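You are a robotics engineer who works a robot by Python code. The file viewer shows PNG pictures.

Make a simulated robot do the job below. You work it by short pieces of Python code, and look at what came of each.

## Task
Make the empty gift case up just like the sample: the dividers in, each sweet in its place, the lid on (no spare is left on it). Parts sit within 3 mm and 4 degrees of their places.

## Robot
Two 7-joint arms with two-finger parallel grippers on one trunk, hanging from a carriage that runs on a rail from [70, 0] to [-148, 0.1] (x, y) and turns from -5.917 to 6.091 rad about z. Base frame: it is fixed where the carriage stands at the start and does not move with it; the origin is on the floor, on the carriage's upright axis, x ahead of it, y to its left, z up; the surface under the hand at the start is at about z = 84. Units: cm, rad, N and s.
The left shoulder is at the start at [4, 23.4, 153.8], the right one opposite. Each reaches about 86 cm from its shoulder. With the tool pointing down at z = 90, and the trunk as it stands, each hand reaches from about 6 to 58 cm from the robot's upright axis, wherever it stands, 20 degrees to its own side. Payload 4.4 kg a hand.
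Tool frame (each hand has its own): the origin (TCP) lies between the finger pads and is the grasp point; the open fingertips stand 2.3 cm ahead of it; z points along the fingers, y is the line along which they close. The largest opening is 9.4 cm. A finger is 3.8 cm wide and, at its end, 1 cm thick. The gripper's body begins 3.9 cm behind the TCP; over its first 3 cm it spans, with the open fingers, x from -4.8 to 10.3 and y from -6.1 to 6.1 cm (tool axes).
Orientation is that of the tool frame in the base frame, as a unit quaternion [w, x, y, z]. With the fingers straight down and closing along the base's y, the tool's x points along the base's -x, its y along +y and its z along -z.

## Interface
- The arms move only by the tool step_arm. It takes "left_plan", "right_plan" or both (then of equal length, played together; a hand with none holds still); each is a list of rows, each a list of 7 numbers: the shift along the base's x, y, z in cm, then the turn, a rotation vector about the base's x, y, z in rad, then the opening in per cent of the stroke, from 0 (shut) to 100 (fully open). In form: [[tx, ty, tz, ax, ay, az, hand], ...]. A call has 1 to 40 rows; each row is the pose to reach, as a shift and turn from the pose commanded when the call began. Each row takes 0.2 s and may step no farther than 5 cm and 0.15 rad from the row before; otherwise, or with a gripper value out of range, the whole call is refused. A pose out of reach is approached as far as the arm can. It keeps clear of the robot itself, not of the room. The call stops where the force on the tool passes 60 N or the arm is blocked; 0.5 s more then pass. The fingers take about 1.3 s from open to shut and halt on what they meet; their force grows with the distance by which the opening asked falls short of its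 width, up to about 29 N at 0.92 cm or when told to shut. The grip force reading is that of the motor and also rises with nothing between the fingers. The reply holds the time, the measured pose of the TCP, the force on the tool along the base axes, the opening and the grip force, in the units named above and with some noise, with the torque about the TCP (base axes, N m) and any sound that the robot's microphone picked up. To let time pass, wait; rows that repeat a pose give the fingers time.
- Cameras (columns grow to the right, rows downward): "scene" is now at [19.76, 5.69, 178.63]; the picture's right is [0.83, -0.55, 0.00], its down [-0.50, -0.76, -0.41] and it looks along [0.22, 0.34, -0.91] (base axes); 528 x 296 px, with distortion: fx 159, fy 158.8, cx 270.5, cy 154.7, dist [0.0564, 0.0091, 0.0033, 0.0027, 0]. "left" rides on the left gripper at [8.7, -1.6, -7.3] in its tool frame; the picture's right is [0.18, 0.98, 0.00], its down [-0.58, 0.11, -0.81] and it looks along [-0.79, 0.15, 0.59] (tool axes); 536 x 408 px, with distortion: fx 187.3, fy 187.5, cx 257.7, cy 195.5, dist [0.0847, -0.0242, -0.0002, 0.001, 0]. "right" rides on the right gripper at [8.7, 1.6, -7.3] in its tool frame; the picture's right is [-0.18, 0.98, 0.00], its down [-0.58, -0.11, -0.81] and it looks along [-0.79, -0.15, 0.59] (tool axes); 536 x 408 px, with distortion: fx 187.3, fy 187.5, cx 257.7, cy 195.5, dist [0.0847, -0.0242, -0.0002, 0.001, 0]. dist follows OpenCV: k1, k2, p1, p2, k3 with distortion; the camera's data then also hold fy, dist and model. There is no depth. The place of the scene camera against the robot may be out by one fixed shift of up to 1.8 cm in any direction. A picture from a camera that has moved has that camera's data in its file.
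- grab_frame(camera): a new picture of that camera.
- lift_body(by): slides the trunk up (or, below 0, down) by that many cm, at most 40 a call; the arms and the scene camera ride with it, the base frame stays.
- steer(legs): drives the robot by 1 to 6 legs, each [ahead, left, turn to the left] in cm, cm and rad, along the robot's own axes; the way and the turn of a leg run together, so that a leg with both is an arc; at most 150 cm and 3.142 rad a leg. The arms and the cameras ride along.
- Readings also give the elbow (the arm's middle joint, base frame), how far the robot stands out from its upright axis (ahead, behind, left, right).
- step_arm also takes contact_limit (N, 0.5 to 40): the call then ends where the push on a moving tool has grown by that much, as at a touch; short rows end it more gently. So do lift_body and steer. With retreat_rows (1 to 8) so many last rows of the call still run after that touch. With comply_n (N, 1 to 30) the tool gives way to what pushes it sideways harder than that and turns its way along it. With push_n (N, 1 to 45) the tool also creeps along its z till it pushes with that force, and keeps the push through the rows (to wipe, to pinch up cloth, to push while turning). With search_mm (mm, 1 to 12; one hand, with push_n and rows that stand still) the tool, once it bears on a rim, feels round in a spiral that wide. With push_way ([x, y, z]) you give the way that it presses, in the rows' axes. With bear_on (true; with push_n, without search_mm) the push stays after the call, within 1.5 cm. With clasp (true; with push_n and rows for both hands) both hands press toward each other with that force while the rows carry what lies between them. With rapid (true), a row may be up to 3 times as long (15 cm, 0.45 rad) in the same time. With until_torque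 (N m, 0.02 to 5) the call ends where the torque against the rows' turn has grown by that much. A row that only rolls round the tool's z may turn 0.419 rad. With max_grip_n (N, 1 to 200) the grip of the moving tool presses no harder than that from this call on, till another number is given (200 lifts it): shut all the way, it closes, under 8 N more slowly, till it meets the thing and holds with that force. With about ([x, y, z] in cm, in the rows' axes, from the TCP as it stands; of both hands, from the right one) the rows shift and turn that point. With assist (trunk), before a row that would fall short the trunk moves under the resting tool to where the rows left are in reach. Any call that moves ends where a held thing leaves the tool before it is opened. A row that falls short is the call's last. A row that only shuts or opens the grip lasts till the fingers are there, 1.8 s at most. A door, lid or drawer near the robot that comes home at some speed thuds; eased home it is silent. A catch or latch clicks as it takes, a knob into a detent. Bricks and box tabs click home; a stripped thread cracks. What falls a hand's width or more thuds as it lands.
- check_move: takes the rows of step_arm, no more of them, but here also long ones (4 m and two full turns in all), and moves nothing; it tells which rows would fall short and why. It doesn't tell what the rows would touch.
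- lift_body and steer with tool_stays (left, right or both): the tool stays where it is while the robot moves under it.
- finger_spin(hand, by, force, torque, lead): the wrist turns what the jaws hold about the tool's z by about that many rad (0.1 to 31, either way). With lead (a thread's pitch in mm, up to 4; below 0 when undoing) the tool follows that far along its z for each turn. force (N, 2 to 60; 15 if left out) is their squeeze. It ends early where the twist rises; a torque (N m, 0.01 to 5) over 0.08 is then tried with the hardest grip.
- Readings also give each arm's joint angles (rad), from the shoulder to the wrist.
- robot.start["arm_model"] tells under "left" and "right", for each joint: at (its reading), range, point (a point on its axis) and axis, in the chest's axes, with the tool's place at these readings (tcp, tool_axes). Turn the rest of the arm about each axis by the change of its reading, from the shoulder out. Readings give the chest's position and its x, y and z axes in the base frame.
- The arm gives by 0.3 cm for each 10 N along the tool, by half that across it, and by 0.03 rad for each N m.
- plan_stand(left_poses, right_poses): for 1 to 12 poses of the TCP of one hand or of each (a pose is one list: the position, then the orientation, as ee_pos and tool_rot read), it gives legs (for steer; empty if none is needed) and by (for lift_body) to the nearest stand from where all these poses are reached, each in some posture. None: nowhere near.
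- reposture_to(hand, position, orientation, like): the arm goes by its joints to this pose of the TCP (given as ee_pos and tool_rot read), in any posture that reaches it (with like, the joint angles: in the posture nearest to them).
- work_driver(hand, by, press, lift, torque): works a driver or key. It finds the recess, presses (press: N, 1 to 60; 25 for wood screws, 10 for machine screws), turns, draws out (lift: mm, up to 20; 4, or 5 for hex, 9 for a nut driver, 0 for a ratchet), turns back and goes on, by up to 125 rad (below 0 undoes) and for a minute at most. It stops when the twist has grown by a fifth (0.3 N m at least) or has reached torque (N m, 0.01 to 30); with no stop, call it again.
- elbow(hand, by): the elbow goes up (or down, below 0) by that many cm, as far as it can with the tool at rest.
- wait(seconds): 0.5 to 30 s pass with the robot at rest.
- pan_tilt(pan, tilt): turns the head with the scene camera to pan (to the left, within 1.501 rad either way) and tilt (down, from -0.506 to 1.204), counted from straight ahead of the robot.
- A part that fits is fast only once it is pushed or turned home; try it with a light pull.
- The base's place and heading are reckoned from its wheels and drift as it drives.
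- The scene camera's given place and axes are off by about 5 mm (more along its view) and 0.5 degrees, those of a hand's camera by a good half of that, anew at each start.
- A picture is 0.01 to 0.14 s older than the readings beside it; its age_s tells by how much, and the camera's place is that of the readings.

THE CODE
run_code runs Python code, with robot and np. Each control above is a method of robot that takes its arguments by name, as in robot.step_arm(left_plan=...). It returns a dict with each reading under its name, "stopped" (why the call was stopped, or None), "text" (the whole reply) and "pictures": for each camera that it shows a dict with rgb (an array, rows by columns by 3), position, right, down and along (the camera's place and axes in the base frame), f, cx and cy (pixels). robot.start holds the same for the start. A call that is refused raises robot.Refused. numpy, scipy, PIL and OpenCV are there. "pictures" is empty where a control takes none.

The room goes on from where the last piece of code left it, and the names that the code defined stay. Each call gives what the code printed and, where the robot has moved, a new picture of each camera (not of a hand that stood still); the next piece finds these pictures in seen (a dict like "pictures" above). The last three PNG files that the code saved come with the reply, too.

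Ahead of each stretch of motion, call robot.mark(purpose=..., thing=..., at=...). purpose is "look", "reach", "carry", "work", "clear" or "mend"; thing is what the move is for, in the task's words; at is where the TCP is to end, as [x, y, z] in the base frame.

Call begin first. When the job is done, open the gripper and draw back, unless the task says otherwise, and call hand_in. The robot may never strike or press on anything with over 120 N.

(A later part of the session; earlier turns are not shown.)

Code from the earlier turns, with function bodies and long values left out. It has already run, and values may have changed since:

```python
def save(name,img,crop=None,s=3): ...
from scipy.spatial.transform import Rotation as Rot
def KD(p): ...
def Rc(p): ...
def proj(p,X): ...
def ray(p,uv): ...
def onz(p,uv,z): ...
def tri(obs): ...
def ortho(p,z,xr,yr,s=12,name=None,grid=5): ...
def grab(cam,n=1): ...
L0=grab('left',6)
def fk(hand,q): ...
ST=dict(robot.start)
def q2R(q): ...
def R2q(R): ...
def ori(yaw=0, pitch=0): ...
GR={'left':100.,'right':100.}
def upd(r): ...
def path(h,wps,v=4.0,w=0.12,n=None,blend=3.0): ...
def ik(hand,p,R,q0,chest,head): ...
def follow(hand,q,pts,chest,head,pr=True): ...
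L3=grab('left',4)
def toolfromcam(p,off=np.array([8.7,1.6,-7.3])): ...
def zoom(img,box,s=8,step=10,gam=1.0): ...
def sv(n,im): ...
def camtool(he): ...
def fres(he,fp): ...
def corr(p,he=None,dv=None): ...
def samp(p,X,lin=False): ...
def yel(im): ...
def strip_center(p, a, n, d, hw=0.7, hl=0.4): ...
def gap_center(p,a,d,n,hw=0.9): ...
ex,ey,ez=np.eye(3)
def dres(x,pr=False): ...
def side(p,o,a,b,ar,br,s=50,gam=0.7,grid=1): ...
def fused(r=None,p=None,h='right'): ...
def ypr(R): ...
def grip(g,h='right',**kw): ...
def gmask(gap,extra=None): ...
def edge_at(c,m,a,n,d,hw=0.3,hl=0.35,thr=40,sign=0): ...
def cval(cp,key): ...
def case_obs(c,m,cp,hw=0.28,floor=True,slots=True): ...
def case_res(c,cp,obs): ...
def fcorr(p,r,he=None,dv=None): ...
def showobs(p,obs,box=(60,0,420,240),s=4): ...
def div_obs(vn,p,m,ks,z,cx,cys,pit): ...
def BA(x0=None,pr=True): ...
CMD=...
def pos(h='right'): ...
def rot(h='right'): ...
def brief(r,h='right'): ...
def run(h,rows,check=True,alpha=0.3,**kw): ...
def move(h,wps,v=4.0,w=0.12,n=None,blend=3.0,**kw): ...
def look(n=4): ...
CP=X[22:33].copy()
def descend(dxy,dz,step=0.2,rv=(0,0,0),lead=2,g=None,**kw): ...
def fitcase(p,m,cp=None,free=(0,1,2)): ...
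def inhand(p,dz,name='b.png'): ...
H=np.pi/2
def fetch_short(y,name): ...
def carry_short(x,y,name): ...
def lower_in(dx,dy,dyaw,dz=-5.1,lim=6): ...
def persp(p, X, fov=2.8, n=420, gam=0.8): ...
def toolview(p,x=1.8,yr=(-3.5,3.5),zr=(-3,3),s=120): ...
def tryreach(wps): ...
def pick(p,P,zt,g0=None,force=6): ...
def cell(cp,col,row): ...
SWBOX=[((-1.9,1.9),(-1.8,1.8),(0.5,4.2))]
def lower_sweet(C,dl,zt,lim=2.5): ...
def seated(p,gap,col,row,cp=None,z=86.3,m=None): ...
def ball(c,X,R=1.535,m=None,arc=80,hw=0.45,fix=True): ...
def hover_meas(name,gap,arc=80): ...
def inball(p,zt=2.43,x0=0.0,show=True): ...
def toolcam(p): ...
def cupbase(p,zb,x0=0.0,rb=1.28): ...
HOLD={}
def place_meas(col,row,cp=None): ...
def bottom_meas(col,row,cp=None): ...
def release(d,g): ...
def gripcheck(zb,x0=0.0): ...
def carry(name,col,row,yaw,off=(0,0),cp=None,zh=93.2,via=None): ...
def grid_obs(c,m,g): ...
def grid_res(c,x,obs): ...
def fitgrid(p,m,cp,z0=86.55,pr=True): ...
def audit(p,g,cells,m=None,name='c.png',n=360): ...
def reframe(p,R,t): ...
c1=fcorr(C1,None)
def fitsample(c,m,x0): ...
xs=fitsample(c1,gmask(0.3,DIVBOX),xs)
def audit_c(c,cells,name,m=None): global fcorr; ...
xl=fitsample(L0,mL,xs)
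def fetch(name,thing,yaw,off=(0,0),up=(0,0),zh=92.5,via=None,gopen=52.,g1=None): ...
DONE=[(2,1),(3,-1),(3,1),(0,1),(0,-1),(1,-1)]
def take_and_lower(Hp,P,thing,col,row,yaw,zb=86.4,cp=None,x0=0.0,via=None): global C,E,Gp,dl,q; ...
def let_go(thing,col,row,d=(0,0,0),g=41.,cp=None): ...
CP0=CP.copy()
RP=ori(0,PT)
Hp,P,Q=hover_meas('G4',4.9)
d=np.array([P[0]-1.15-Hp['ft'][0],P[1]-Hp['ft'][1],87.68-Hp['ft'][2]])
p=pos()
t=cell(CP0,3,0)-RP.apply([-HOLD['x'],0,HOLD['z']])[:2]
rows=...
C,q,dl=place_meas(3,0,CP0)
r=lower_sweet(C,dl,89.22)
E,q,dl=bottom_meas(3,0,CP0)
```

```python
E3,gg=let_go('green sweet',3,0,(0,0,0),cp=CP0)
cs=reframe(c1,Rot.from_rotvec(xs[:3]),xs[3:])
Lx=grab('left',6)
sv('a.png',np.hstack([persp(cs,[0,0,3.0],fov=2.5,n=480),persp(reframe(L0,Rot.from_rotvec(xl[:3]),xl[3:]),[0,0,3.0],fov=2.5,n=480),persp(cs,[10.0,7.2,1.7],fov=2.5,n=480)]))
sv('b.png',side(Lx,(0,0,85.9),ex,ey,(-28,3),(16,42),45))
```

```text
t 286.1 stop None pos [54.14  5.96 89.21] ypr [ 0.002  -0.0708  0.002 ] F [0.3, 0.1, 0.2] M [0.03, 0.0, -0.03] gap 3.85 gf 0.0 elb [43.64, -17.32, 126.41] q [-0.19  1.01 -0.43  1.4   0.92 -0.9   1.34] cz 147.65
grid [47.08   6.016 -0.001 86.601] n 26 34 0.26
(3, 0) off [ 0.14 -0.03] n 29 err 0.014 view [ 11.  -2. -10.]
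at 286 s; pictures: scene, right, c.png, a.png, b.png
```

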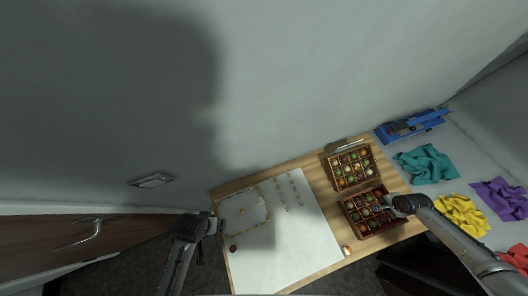

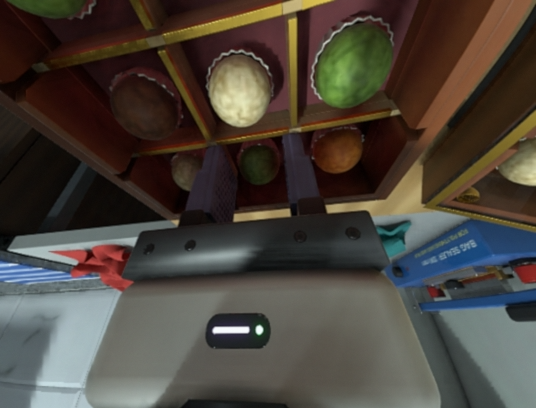

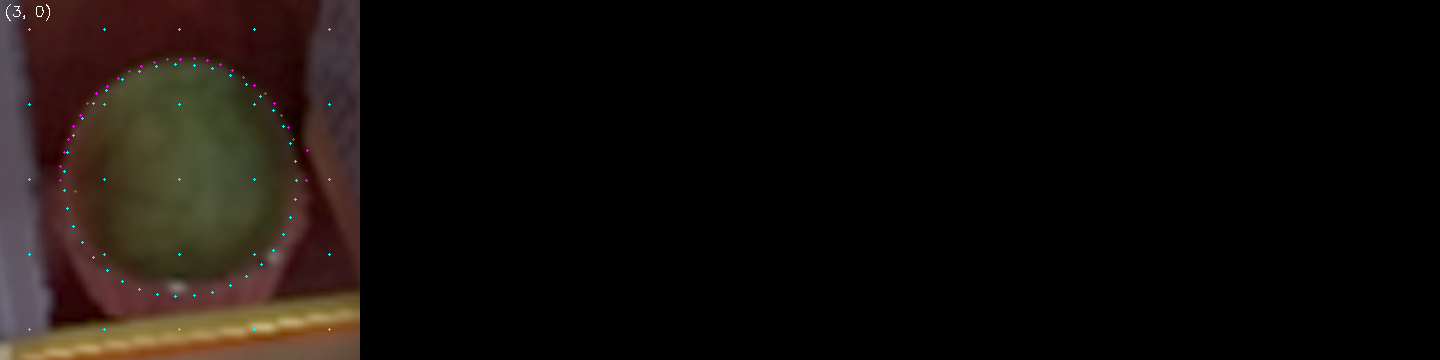

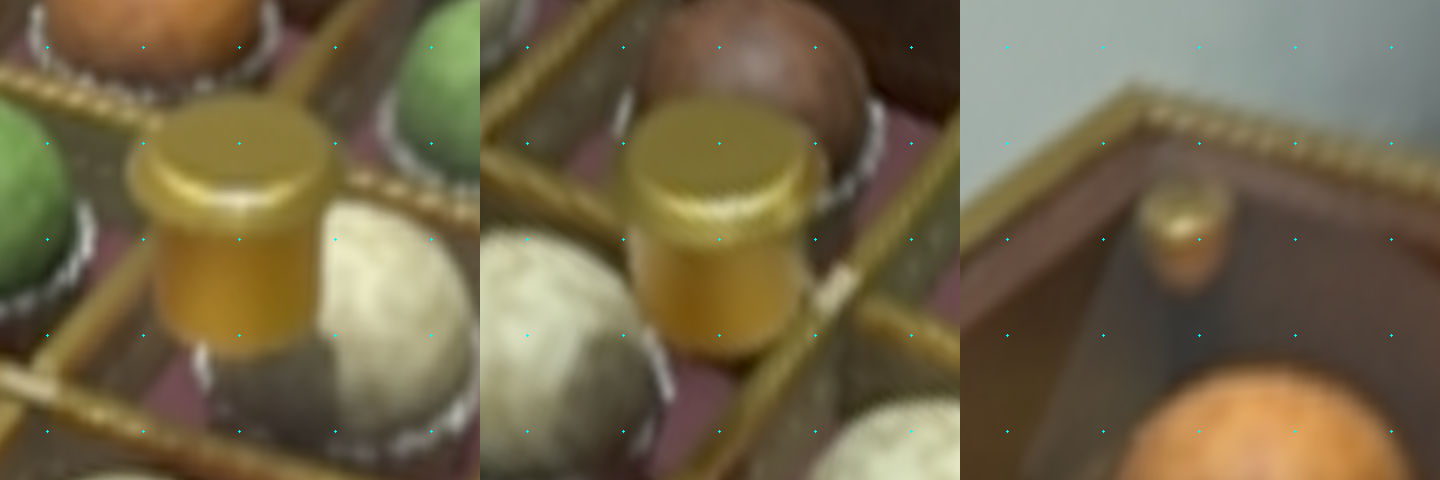

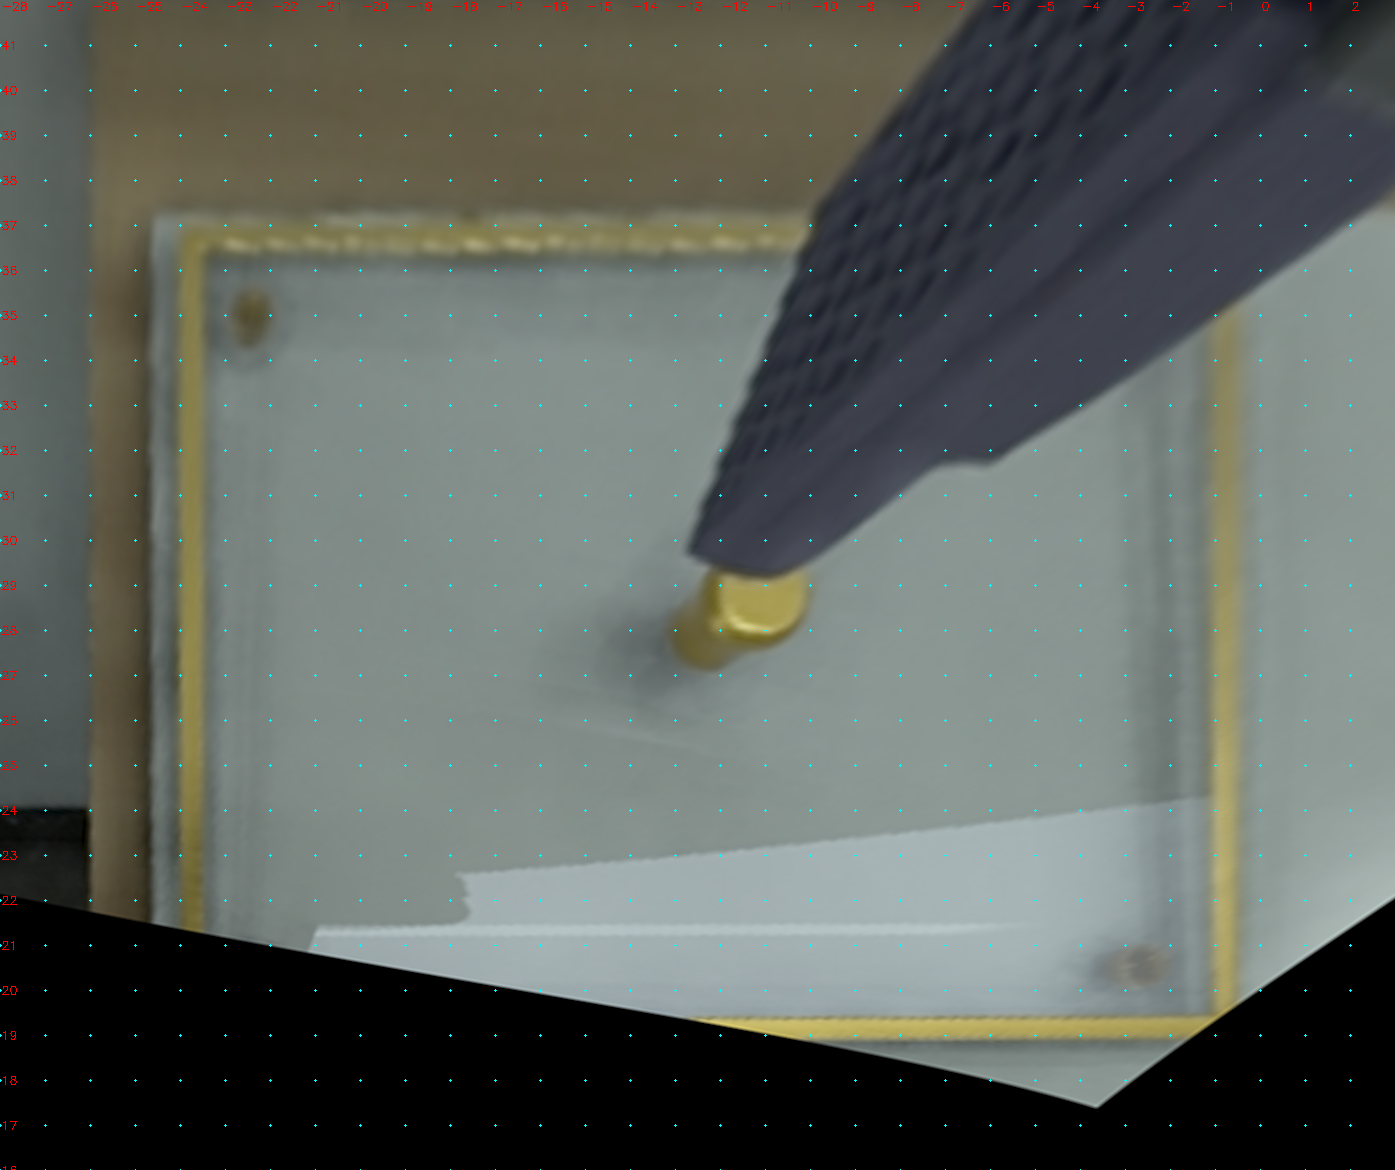

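```python
pk=[]
for p_,uv in [(L3,(176.8,88.2)),(Lx,None)]: pass
p=pos(); KN=np.array([-12.3,28.0])
rr=path('right',[((p[0],p[1],93.3),RP),((p[0]-5,p[1]+1,95.3),ori(0.05,0.05)),((30,12,95.5),ori(0.5)),((KN[0]+4,KN[1]-1.5,95),ori(H)),((KN[0],KN[1],93.5),ori(H))],v=3.6,blend=2.0)
for i,r_ in enumerate(rr): r_[6]=41. if i<4 else 48.
CMD['left']=[np.array(ST['left_ee_pos']),q2R(ST['left_tool_rot'])]
lr=path('left',[((-39,24,102),None)],n=12); lr=lr+[lr[-1]]*(len(rr)-len(lr))
print(len(rr),robot.check_move(left_plan=lr,right_plan=rr)['text'])
rr2=rr+[rr[-1][:2]+[rr[-1][2]-3]+rr[-1][3:],rr[-1][:2]+[rr[-1][2]-5]+rr[-1][3:]]
print(robot.check_move(left_plan=lr+[lr[-1]]*2,right_plan=rr2)['text'])
q=follow('right',np.array(ST['right_joint angles']),[((30,12,95.5),ori(0.5)),((-12.3,28,93.5),ori(H)),((-12.3,28,88.5),ori(H))],np.array([-8.08,0,147.7]),1.2)
q=follow('left',np.array(ST['left_joint angles']),[((-39,24,102),rot('left'))],np.array([-8.08,0,147.7]),1.2)
```

```text
23 every row is in reach
every row is in reach
[30.  12.  95.5] [-0.18  0.9  -0.64  2.03  0.56 -1.3   1.48] 0.0 [ 41. -17. 123.]
[-12.3  28.   93.5] [ 0.29 -0.09 -1.32  1.42  0.26 -1.58  0.94] 0.0 [ 14.   8. 112.]
[-12.3  28.   88.5] [ 0.28 -0.11 -1.33  1.24  0.25 -1.42  0.92] 0.0 [ 12.   8. 112.]
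[-39.  24. 102.] [-0.9   0.38  0.29  2.34  0.46 -1.48  0.06] 0.0 [-51.  -6. 124.]
at 286 s; pictures: scene
```

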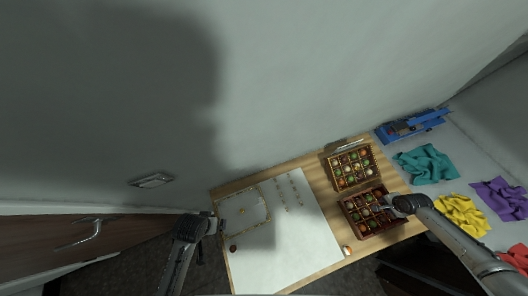

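```python
robot.mark(purpose='reach',thing='lid',at=[-12.3,28,88.6])
r=upd(robot.step_arm(left_plan=lr,right_plan=rr)); GR['right']=48.
f=brief(r); brief(r,'left')
pc=CMD['right'][0]+rr[-1][:3]; Rc_=Rot.from_rotvec(rr[-1][3:6])*CMD['right'][1]
CMD['right']=[pc+0.3*(f[0]-pc),Rot.from_rotvec(0.3*(f[1]*Rc_.inv()).as_rotvec())*Rc_]
K1=look(); S5=grab('scene',8)
sv('a.png',side(fcorr(K1,None),(0,0,85.9),ex,ey,(-28,3),(16,42),45))
sv('b.png',side(S5,(0,0,86.5),ex,ey,(32,66),(-6,42),20,grid=5))
```

```text
t 291.2 stop None pos [-12.41  27.9   93.61] ypr [ 1.565  -0.0014 -0.002 ] F [-0.1, -0.6, -0.1] M [0.04, -0.01, -0.02] gap 4.45 gf 0.1 elb [13.31, 8.14, 112.46] q [ 0.29 -0.09 -1.31  1.43  0.25 -1.59  0.94] cz 147.63
t 291.2 stop None pos [-39.14  23.95 101.95] ypr [1.199  0.0002 0.001 ] F [-0.8, -0.7, 0.0] M [-0.01, 0.0, -0.01] gap 9.41 gf 0.0 elb [-51.37, -5.34, 123.78] q [-0.91  0.39  0.29  2.34  0.47 -1.47  0.08] cz 147.63
at 291 s; pictures: scene, right, left, a.png, b.png
```

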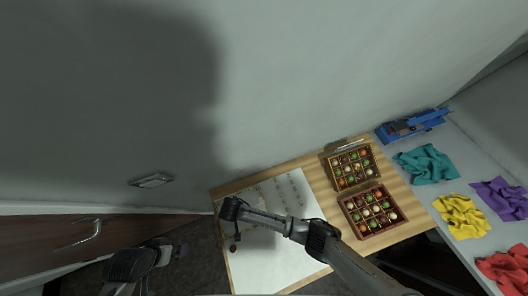

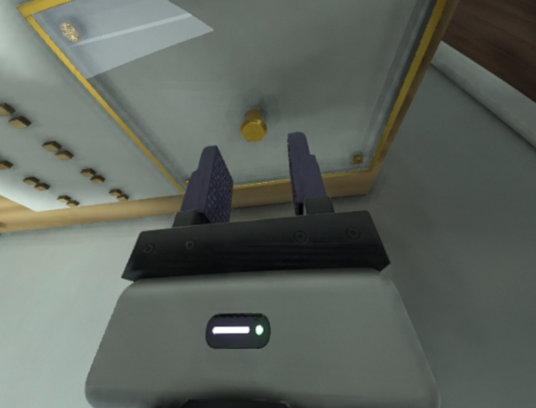

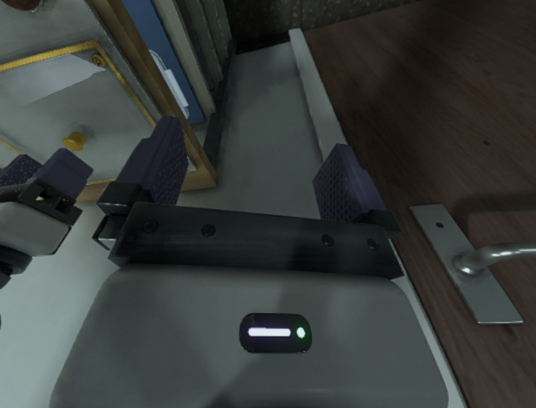

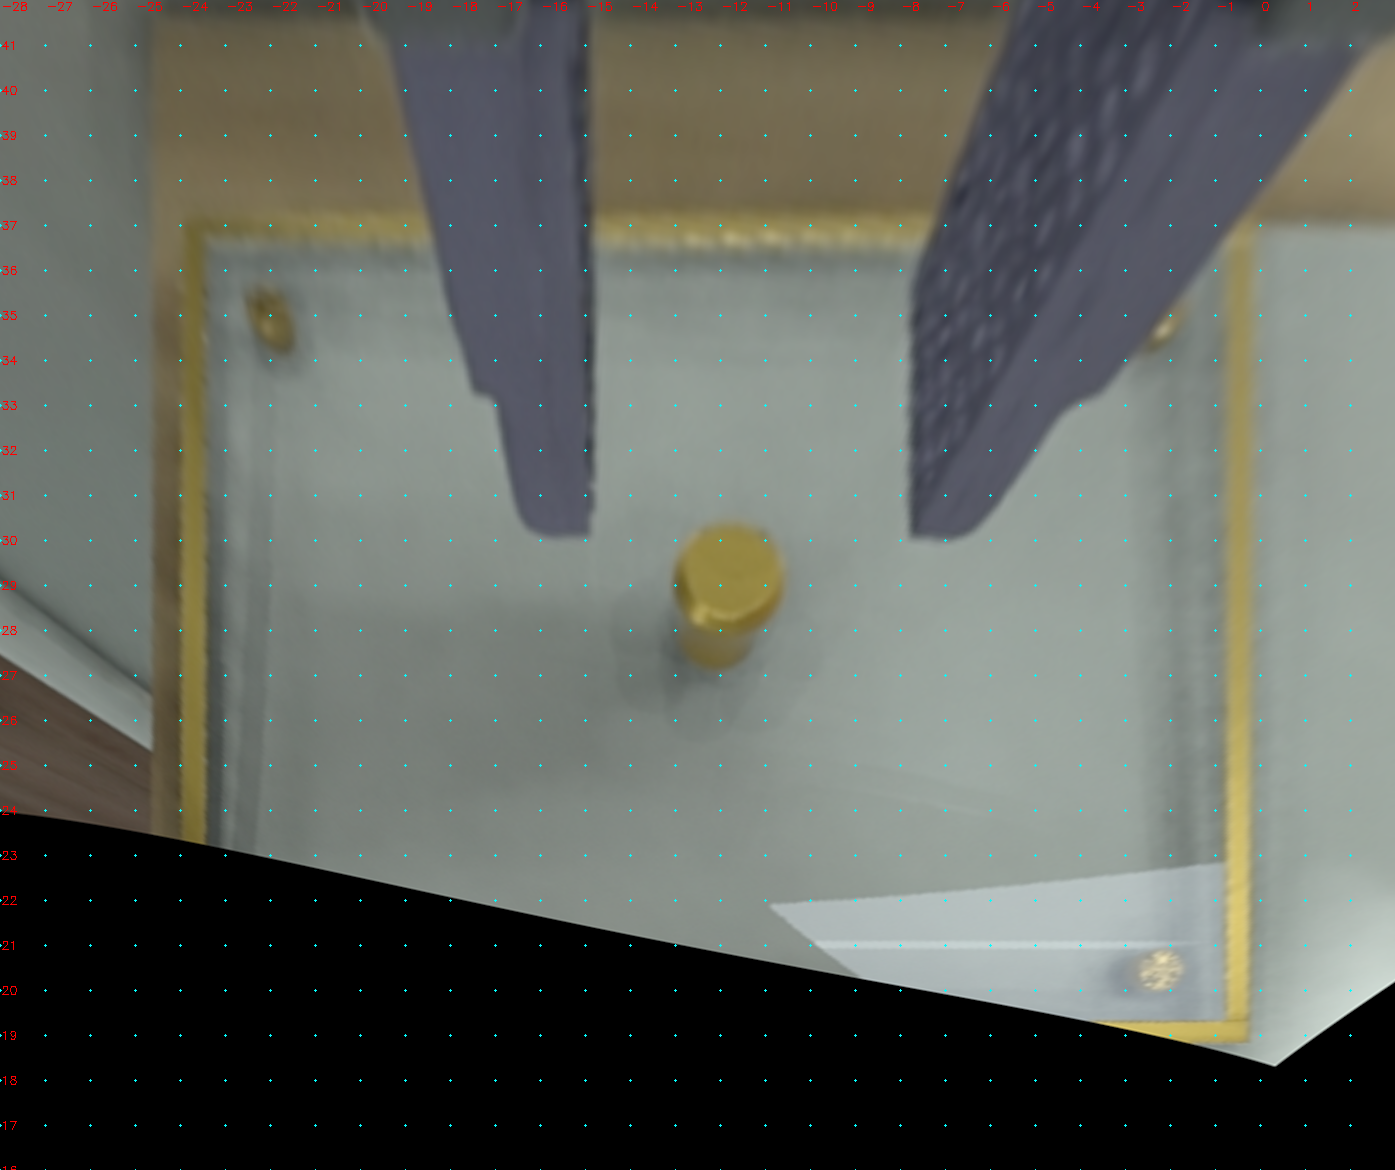

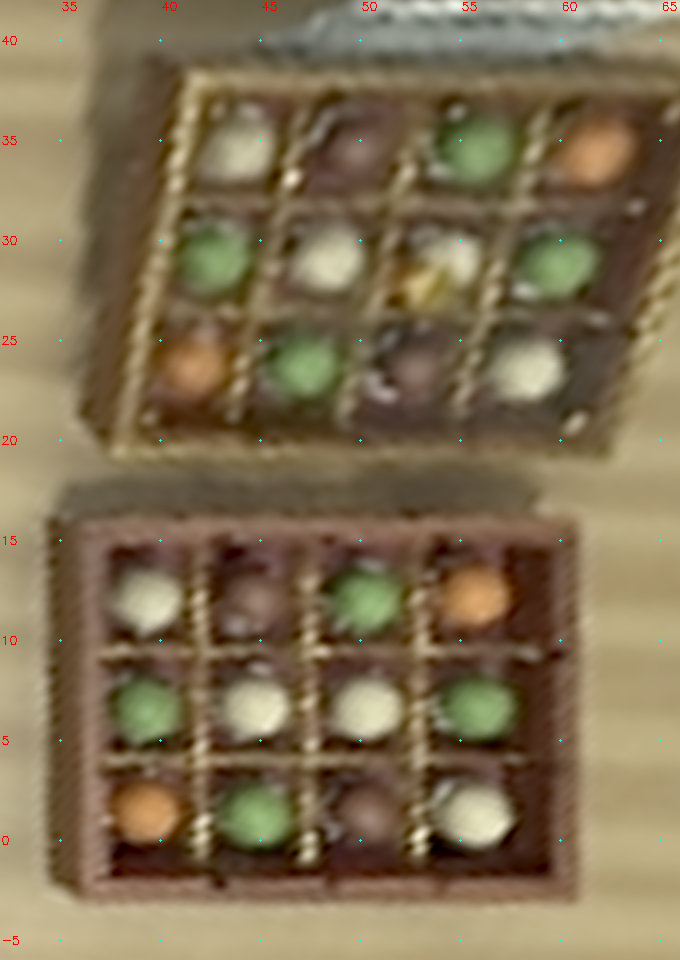

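```python
print(K1.keys(), K1['ft'])
sv('k1.png', K1['rgb'])
```

```text
dict_keys(['position', 'right', 'down', 'along', 'f', 'cx', 'cy', 'fy', 'dist', 'model', 'age_s', 'rgb', 'std', 'ft', 'fR']) [-12.39489527  27.86487591  93.621473  ]
at 291 s; pictures: k1.png
```

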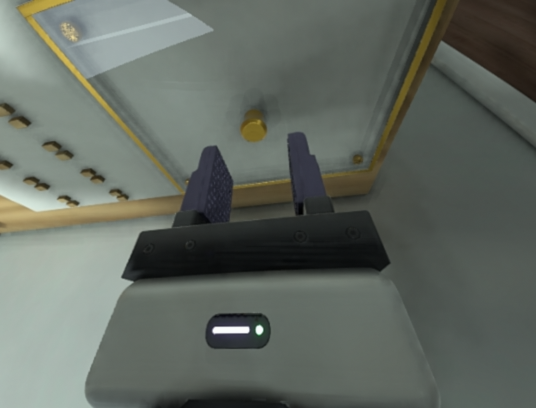

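```python
K1=look(6); c=fcorr(K1,None); print(K1['ft'], c['position'], ypr(K1['fR']))
sv('z1.png',zoom(K1['rgb'],(225,95,285,155),s=14,step=10,gam=0.8))
sv('o1.png',side(c,(0,0,85.9),ex,ey,(-26,2),(16,40),s=40))
sv('z2.png',zoom(K1['rgb'],(330,130,400,200),s=12,step=10,gam=0.7))
```

```text
[-12.39489527  27.86487591  93.621473  ] [-14.33978451  18.70350648 101.15214486] [ 1.5647 -0.     -0.0021]
at 291 s; pictures: z1.png, o1.png, z2.png
```

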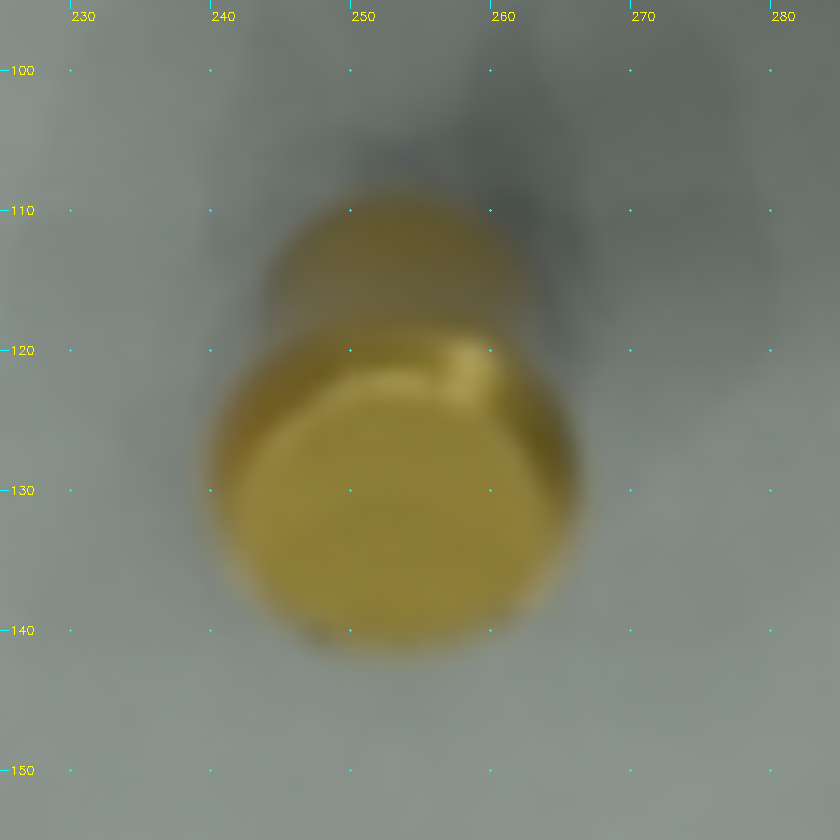

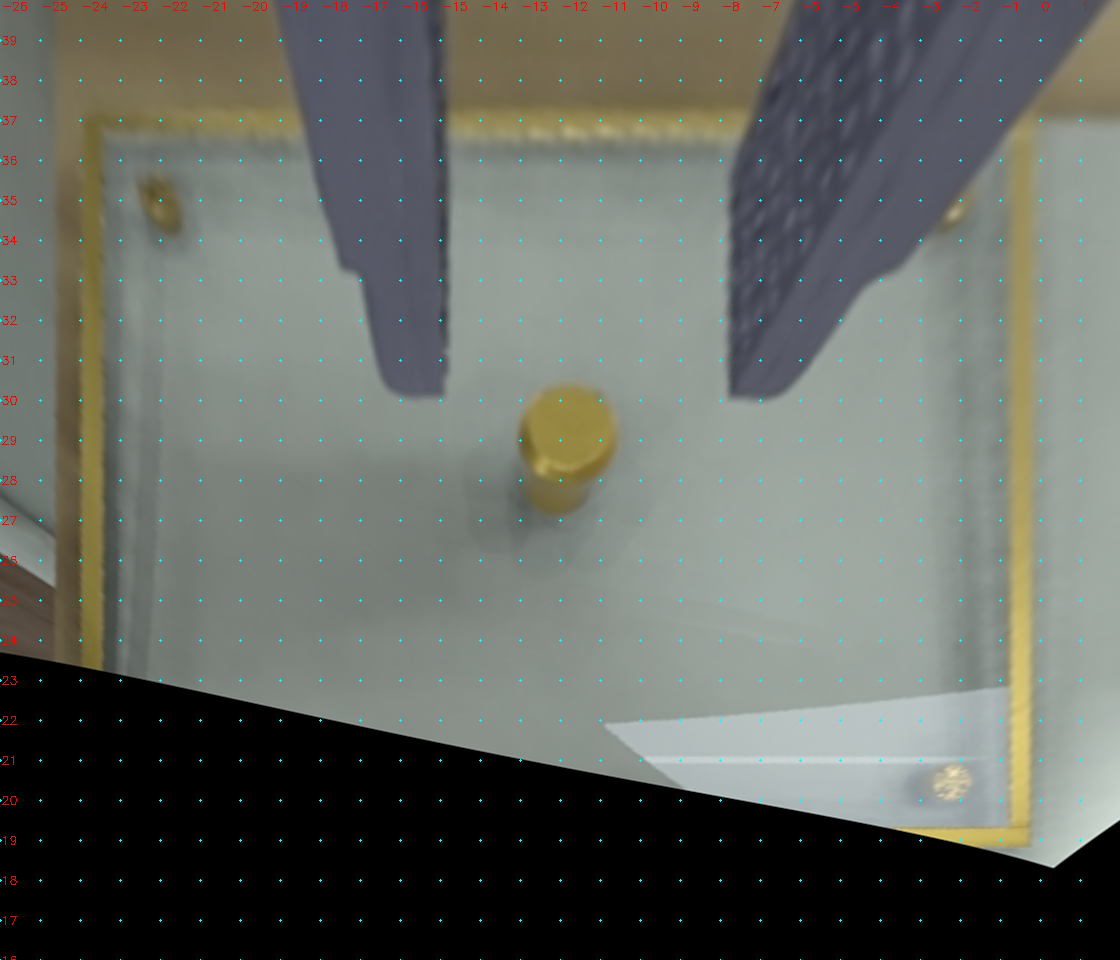

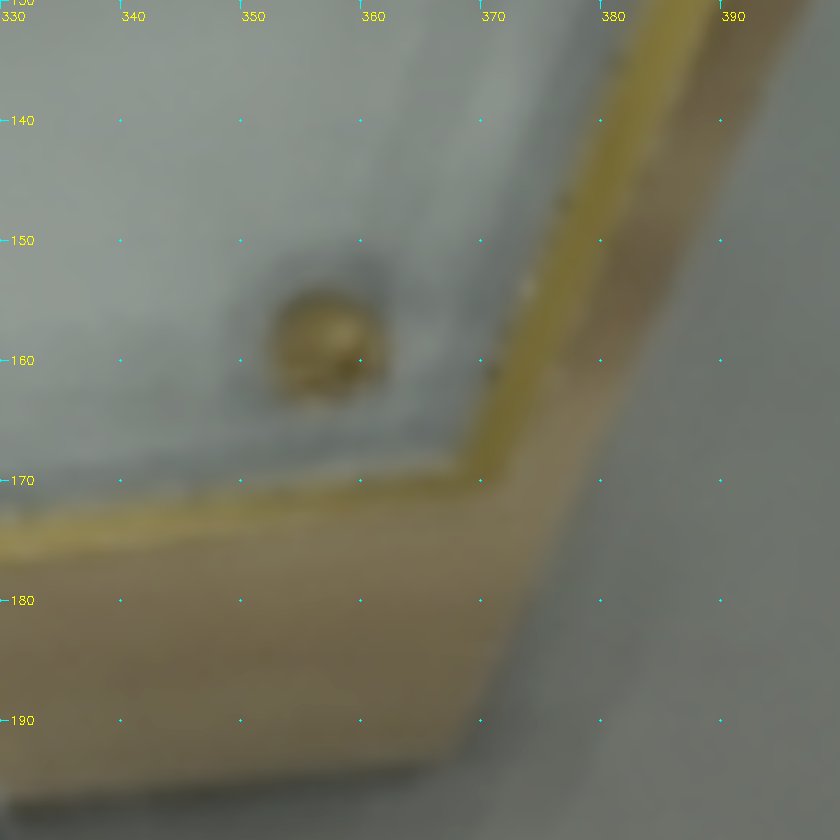

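```python
robot.mark(purpose='reach',thing='lid',at=[-12.11,28.03,88.7])
r=pick(K1,(-12.11,28.03),88.7,force=25)
K2=look(5); print(K2['ft'],ypr(K2['fR']))
c2=fcorr(K2,None)
sv('o2.png',side(c2,(0,0,85.9),ex,ey,(-26,2),(16,40),s=40))
```

```text
t 293.8 stop None pos [-11.98  28.07  88.56] ypr [ 1.5732 -0.0008 -0.0012] F [0.0, 0.4, 0.0] M [0.0, 0.03, -0.03] gap 2.19 gf 22.3 elb [12.96, 7.87, 112.42] q [ 0.29 -0.11 -1.33  1.25  0.26 -1.43  0.92] cz 147.61
[-12.01201929  28.10542563  88.55984657] [ 1.573  -0.0005 -0.0009]
at 294 s; pictures: scene, right, o2.png
```

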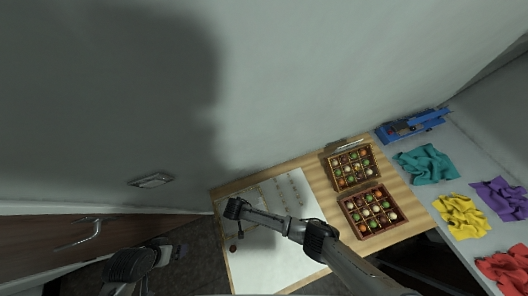

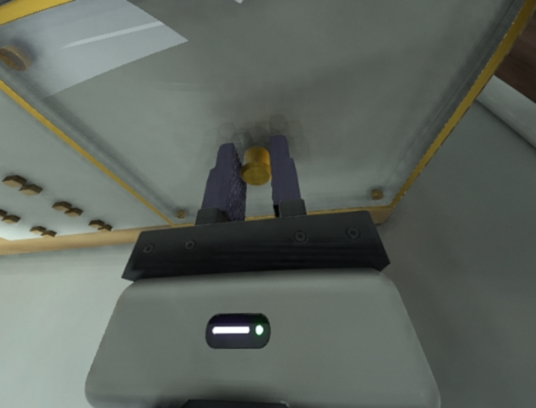

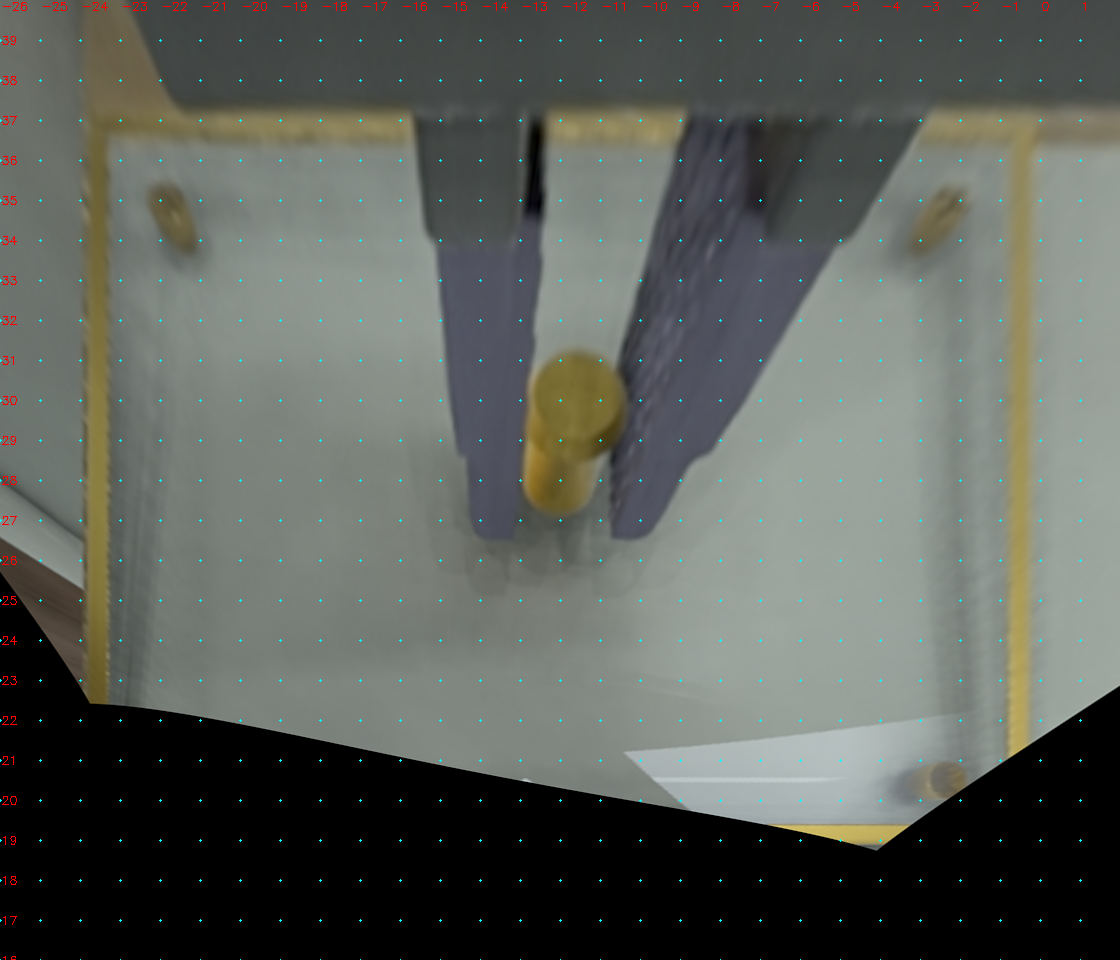

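```python
def lid_edges(L):
    # L: cx,cy,yaw,z,hx,hy,tiltx,tilty  (inner edge of the gold frame)
    R=Rot.from_rotvec([L[6],L[7],0])*Rot.from_rotvec([0,0,L[2]]); o=np.array([L[0],L[1],L[3]]); E=[]
    for s_ in(-1,1):
        for t in np.arange(-8,8.1,1.0): E.append((o+R.apply([s_*L[4],t,0]),R.apply([s_,0,0]),R.apply([0,1,0]),('x',s_,t)))
        for t in np.arange(-10.5,10.6,1.0): E.append((o+R.apply([t,s_*L[5],0]),R.apply([0,s_,0]),R.apply([1,0,0]),('y',s_,t)))
    return E
def gold_edge(c,m,a,n,d,hw=0.35,sign=1,hl=0.4):
    ts=np.linspace(-hw,hw,41); ls=np.linspace(-hl,hl,9)
    X=a+ts[None,:,None]*n+ls[:,None,None]*d
    im,ok=samp(c,X)
    if not ok.all(): return None
    uv=proj(c,X).round().astype(int)
    if m is not None and m[uv[...,1].clip(0,407),uv[...,0].clip(0,535)].any(): return None
    y=im.mean(0); s=(0.5*(y[:,0]+y[:,1])-y[:,2]); g=np.clip(sign*np.gradient(s,ts),0,None); i=g.argmax()
    if i<4 or i>36 or g[i]<60: return None
    w=np.clip(g-0.5*g[i],0,None); l=i
    while l>0 and w[l]>0:l-=1
    r=i
    while r<40 and w[r]>0:r+=1
    t=(w[l:r+1]*ts[l:r+1]).sum()/w[l:r+1].sum()
    return t
c1=fcorr(K1,None); c2=fcorr(K2,None)
L0=np.array([-12.02,28.13,0,85.65,11.55,8.8,0,0])
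for c,m in[(c1,gmask(4.45)),(c2,gmask(2.19))]:
    out={}
    for a,n,d,k in lid_edges(L0):
        t=gold_edge(c,m,a,n,d); t2=gold_edge(c,m,a+0.5*n,n,d,sign=-1)
        if t is not None: out.setdefault(k[:2],[]).append((k[2],round(t,2),None if t2 is None else round(t2,2)))
    for k in out: print(k,out[k])
    print()
```

```text
('x', -1) [(np.float64(-4.0), np.float64(0.02), np.float64(0.04)), (np.float64(-3.0), np.float64(0.02), np.float64(0.04)), (np.float64(-2.0), np.float64(0.02), np.float64(0.04)), (np.float64(-1.0), np.float64(0.02), np.float64(0.04)), (np.float64(0.0), np.float64(0.02), np.float64(0.04)), (np.float64(1.0), np.float64(0.02), np.float64(0.04)), (np.float64(2.0), np.float64(0.03), np.float64(0.04)), (np.float64(3.0), np.float64(0.03), np.float64(0.03)), (np.float64(4.0), np.float64(0.04), np.float64(0.03)), (np.float64(5.0), np.float64(0.03), np.float64(0.01)), (np.float64(6.0), np.float64(0.04), np.float64(0.01)), (np.float64(7.0), np.float64(0.04), np.float64(0.01)), (np.float64(8.0), np.float64(0.04), np.float64(0.01))]
('x', 1) [(np.float64(-8.0), np.float64(-0.05), np.float64(-0.06)), (np.float64(-7.0), np.float64(-0.05), np.float64(-0.05)), (np.float64(-6.0), np.float64(-0.05), np.float64(-0.05)), (np.float64(-5.0), np.float64(-0.05), np.float64(-0.05)), (np.float64(-4.0), np.float64(-0.05), np.float64(-0.04)), (np.float64(-3.0), np.float64(-0.05), np.float64(-0.03)), (np.float64(-2.0), np.float64(-0.04), np.float64(-0.03)), (np.float64(-1.0), np.float64(-0.03), np.float64(-0.02)), (np.float64(0.0), np.float64(-0.03), np.float64(-0.02)), (np.float64(1.0), np.float64(-0.03), np.float64(-0.02)), (np.float64(2.0), np.float64(-0.03), np.float64(-0.01)), (np.float64(3.0), np.float64(-0.03), np.float64(-0.01)), (np.float64(4.0), np.float64(-0.03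), np.float64(0.01)), (np.float64(5.0), np.float64(-0.04), np.float64(0.01)), (np.float64(6.0), np.float64(-0.04), np.float64(0.02))]
('y', 1) [(np.float64(-10.5), np.float64(0.03), None), (np.float64(-9.5), np.float64(0.02), None), (np.float64(-8.5), np.float64(0.01), None), (np.float64(-1.5), np.float64(-0.06), np.float64(0.11)), (np.float64(-0.5), np.float64(-0.07), np.float64(0.12)), (np.float64(0.5), np.float64(-0.08), np.float64(0.1)), (np.float64(1.5), np.float64(-0.06), np.float64(0.09)), (np.float64(2.5), np.float64(-0.07), None), (np.float64(3.5), np.float64(-0.07), None)]

('x', -1) [(np.float64(-5.0), np.float64(-0.04), None), (np.float64(-4.0), np.float64(-0.03), np.float64(-0.02)), (np.float64(-3.0), np.float64(-0.04), np.float64(-0.02)), (np.float64(-2.0), np.float64(-0.03), np.float64(0.0)), (np.float64(-1.0), np.float64(-0.03), np.float64(0.01)), (np.float64(0.0), np.float64(-0.03), np.float64(0.01)), (np.float64(1.0), np.float64(-0.03), np.float64(0.0)), (np.float64(2.0), np.float64(-0.03), np.float64(0.01)), (np.float64(3.0), np.float64(-0.03), np.float64(0.01)), (np.float64(4.0), np.float64(-0.03), np.float64(0.02)), (np.float64(5.0), np.float64(-0.02), np.float64(0.01)), (np.float64(6.0), np.float64(-0.02), np.float64(0.02)), (np.float64(7.0), np.float64(-0.02), np.float64(0.02)), (np.float64(8.0), np.float64(-0.03), np.float64(0.01))]
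('x', 1) [(np.float64(-6.0), np.float64(-0.01), None), (np.float64(-5.0), np.float64(0.0), np.float64(0.01)), (np.float64(-4.0), np.float64(0.01), np.float64(0.01)), (np.float64(-3.0), np.float64(0.02), np.float64(0.02)), (np.float64(-2.0), np.float64(0.02), np.float64(0.02)), (np.float64(-1.0), np.float64(0.02), np.float64(0.02)), (np.float64(0.0), np.float64(0.03), np.float64(0.04)), (np.float64(1.0), np.float64(0.03), np.float64(0.05)), (np.float64(2.0), np.float64(0.03), np.float64(0.05)), (np.float64(3.0), np.float64(0.04), np.float64(0.06)), (np.float64(4.0), np.float64(0.04), np.float64(0.08)), (np.float64(5.0), np.float64(0.04), np.float64(0.09)), (np.float64(6.0), np.float64(0.05), np.float64(0.1)), (np.float64(7.0), np.float64(0.04), np.float64(0.1))]
at 294 s; pictures: none, as the robot has not moved
```

```python
print(pos(),ypr(rot()),GR)
tgt=np.array([46.97,6.2,93.3])
robot.mark(purpose='carry',thing='lid',at=[46.97,6.2,91.7])
R=ori(H); p0=pos()
wps=[(p0+[0,0,5.0],R),(np.array([0,19,96.]),R),(np.array([20,7.5,96.]),R),(np.array([44,6.2,95.8]),R),(tgt+[0,0,1.2],R),(tgt,R)]
rows=path('right',wps,3.0,0.12,None,3.0)
print(len(rows)); print(np.round(np.array(rows)[:,:3]+p0,1).tolist(), rows[-1][6])
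print(robot.check_move(right_plan=rows)['text'])
```

```text
[-12.02726224  28.11414663  88.59542   ] [ 1.5703 -0.0005 -0.0008] {'left': 100.0, 'right': 0.0}
26
[[-12.0, 28.1, 89.6], [-11.8, 28.0, 91.9], [-10.7, 27.1, 93.6], [-8.5, 25.5, 94.3], [-6.2, 23.7, 94.8], [-3.9, 22.0, 95.2], [-1.6, 20.2, 95.7], [0.8, 18.6, 95.9], [3.3, 17.1, 96.0], [5.9, 15.6, 96.0], [8.4, 14.1, 96.0], [11.0, 12.7, 96.0], [13.6, 11.2, 96.0], [16.1, 9.7, 96.0], [18.7, 8.4, 96.0], [21.4, 7.6, 96.0], [24.3, 7.3, 96.0], [27.3, 7.1, 95.9], [30.2, 6.9, 95.9], [33.2, 6.8, 95.9], [36.1, 6.6, 95.9], [39.0, 6.5, 95.8], [42.0, 6.3, 95.8], [44.7, 6.2, 95.2], [46.8, 6.2, 94.2], [47.0, 6.2, 93.3]] 0.0
every row is in reach
at 294 s; pictures: scene
```

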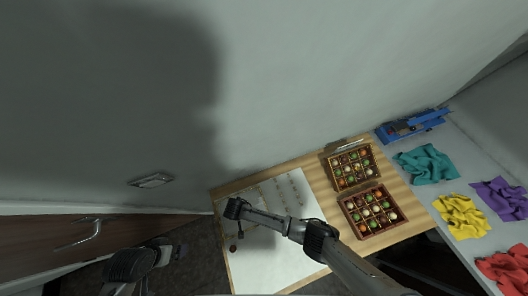

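```python
r=run('right',rows)
K3=look(6); c3=fcorr(K3,None); print(K3['ft'],ypr(K3['fR']))
zl=K3['ft'][2]-(88.56-85.65)
sv('o3.png',side(c3,(0,0,88.43),ex,ey,(33,61),(-6,18),s=40))
sv('o3l.png',side(c3,(0,0,zl),ex,ey,(33,61),(-6,18),s=40))
```

```text
t 299.6 stop None pos [46.89  6.34 93.24] ypr [ 1.5745 -0.002  -0.0012] F [0.2, 0.2, -1.9] M [-0.01, 0.01, 0.0] gap 2.19 gf 22.0 elb [49.49, -13.94, 135.07] q [ 0.2   1.29 -1.18  1.71  0.97 -0.72  0.24] cz 147.51
[46.97299679  6.30363383 93.28332146] [ 1.5741 -0.0011 -0.0015]
at 300 s; pictures: scene, right, o3.png, o3l.png
```

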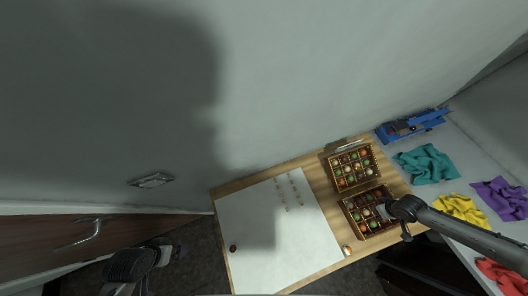

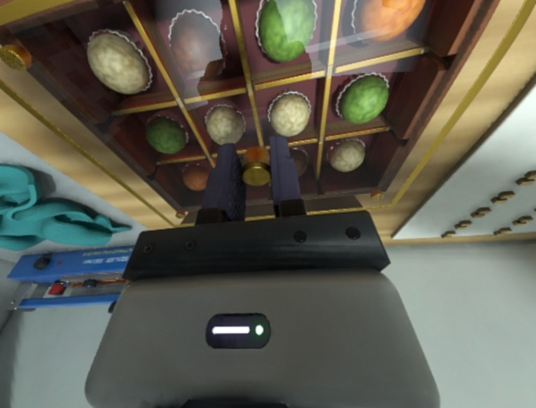

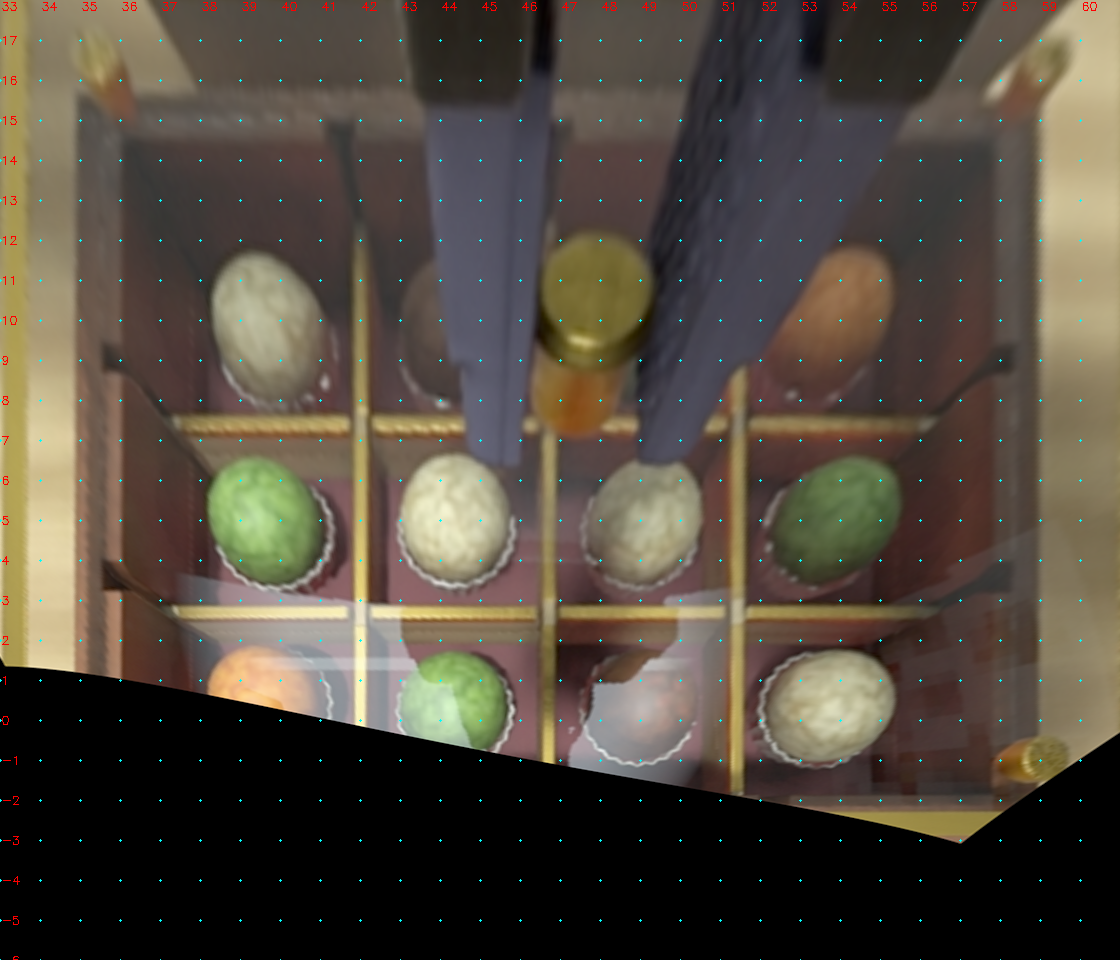

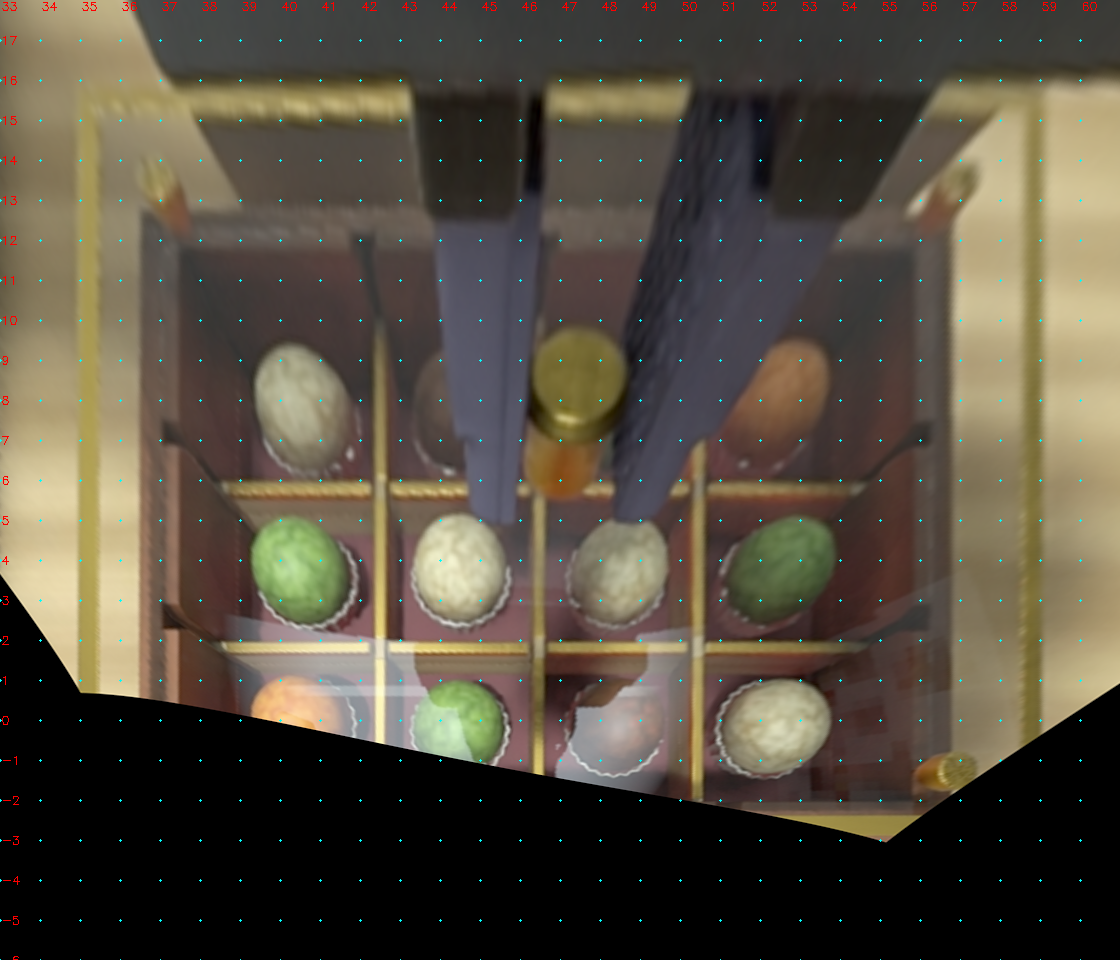

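```python
m=gmask(2.19)
g3=fitgrid(K3,m,np.r_[46.97,6.2,0,CP[3:]])
cp3,o=fitcase(K3,m,np.r_[46.97,6.2,0,CP[3:]])
def fitlid(p,m,L0,free=(0,1,2)):
    c=fcorr(p,None); L=L0.copy(); obs=[]
    for a,n,d,k in lid_edges(L0):
        t=gold_edge(c,m,a,n,d); t2=gold_edge(c,m,a+0.5*n,n,d,sign=-1)
        if t is not None and t2 is not None: obs.append((k,round(float(t),2),round(float(t2),2)))
    out={}
    for k,t,t2 in obs: out.setdefault(k[:2],[]).append((float(k[2]),t,t2))
    for k in out: print(k,out[k])
L3=np.array([K3['ft'][0]+0.02,K3['ft'][1],0,zl,11.55,8.8,0,0]); print(L3)
fitlid(K3,None,L3)
# same pixels before and after the carry
a=np.hstack([zoom(K2['rgb'],(0,0,70,100),s=6,step=0),zoom(K3['rgb'],(0,0,70,100),s=6,step=0)])
b=np.hstack([zoom(K2['rgb'],(360,170,430,230),s=6,step=0),zoom(K3['rgb'],(360,170,430,230),s=6,step=0)])
sv('cmp.png',np.vstack([a,b]))
a=np.hstack([zoom(K2['rgb'],(150,180,220,240),s=6,step=10),zoom(K3['rgb'],(150,180,220,240),s=6,step=10)])
b=np.hstack([zoom(K2['rgb'],(225,135,295,225),s=6,step=10),zoom(K3['rgb'],(225,135,295,225),s=6,step=10)])
sv('cmp2.png',np.vstack([a,b]))
```

```text
grid [46.945  6.248 -0.    86.593] n 63 51 0.26
case [46.9236  6.2918 -0.0034 88.4367] 68 0.45
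[46.99299679  6.30363383  0.         90.37332146 11.55        8.8         0.          0.        ]
('x', -1) [(-4.0, -0.01, -0.05), (-3.0, -0.01, -0.05), (-2.0, -0.0, -0.05), (-1.0, 0.0, -0.05), (0.0, 0.0, -0.04), (1.0, -0.01, -0.04), (2.0, -0.01, -0.04), (3.0, -0.01, -0.03), (4.0, -0.01, -0.02), (5.0, 0.0, -0.03), (6.0, -0.01, -0.03), (7.0, -0.01, -0.03), (8.0, 0.0, -0.03)]
('x', 1) [(-3.0, -0.04, -0.04)]
('y', 1) [(-8.5, 0.0, 0.2), (-7.5, -0.02, 0.2), (-6.5, -0.04, 0.18), (-5.5, -0.01, 0.2), (-4.5, -0.02, 0.2), (0.5, -0.01, 0.22), (1.5, -0.01, 0.23)]
at 300 s; pictures: cmp.png, cmp2.png
```

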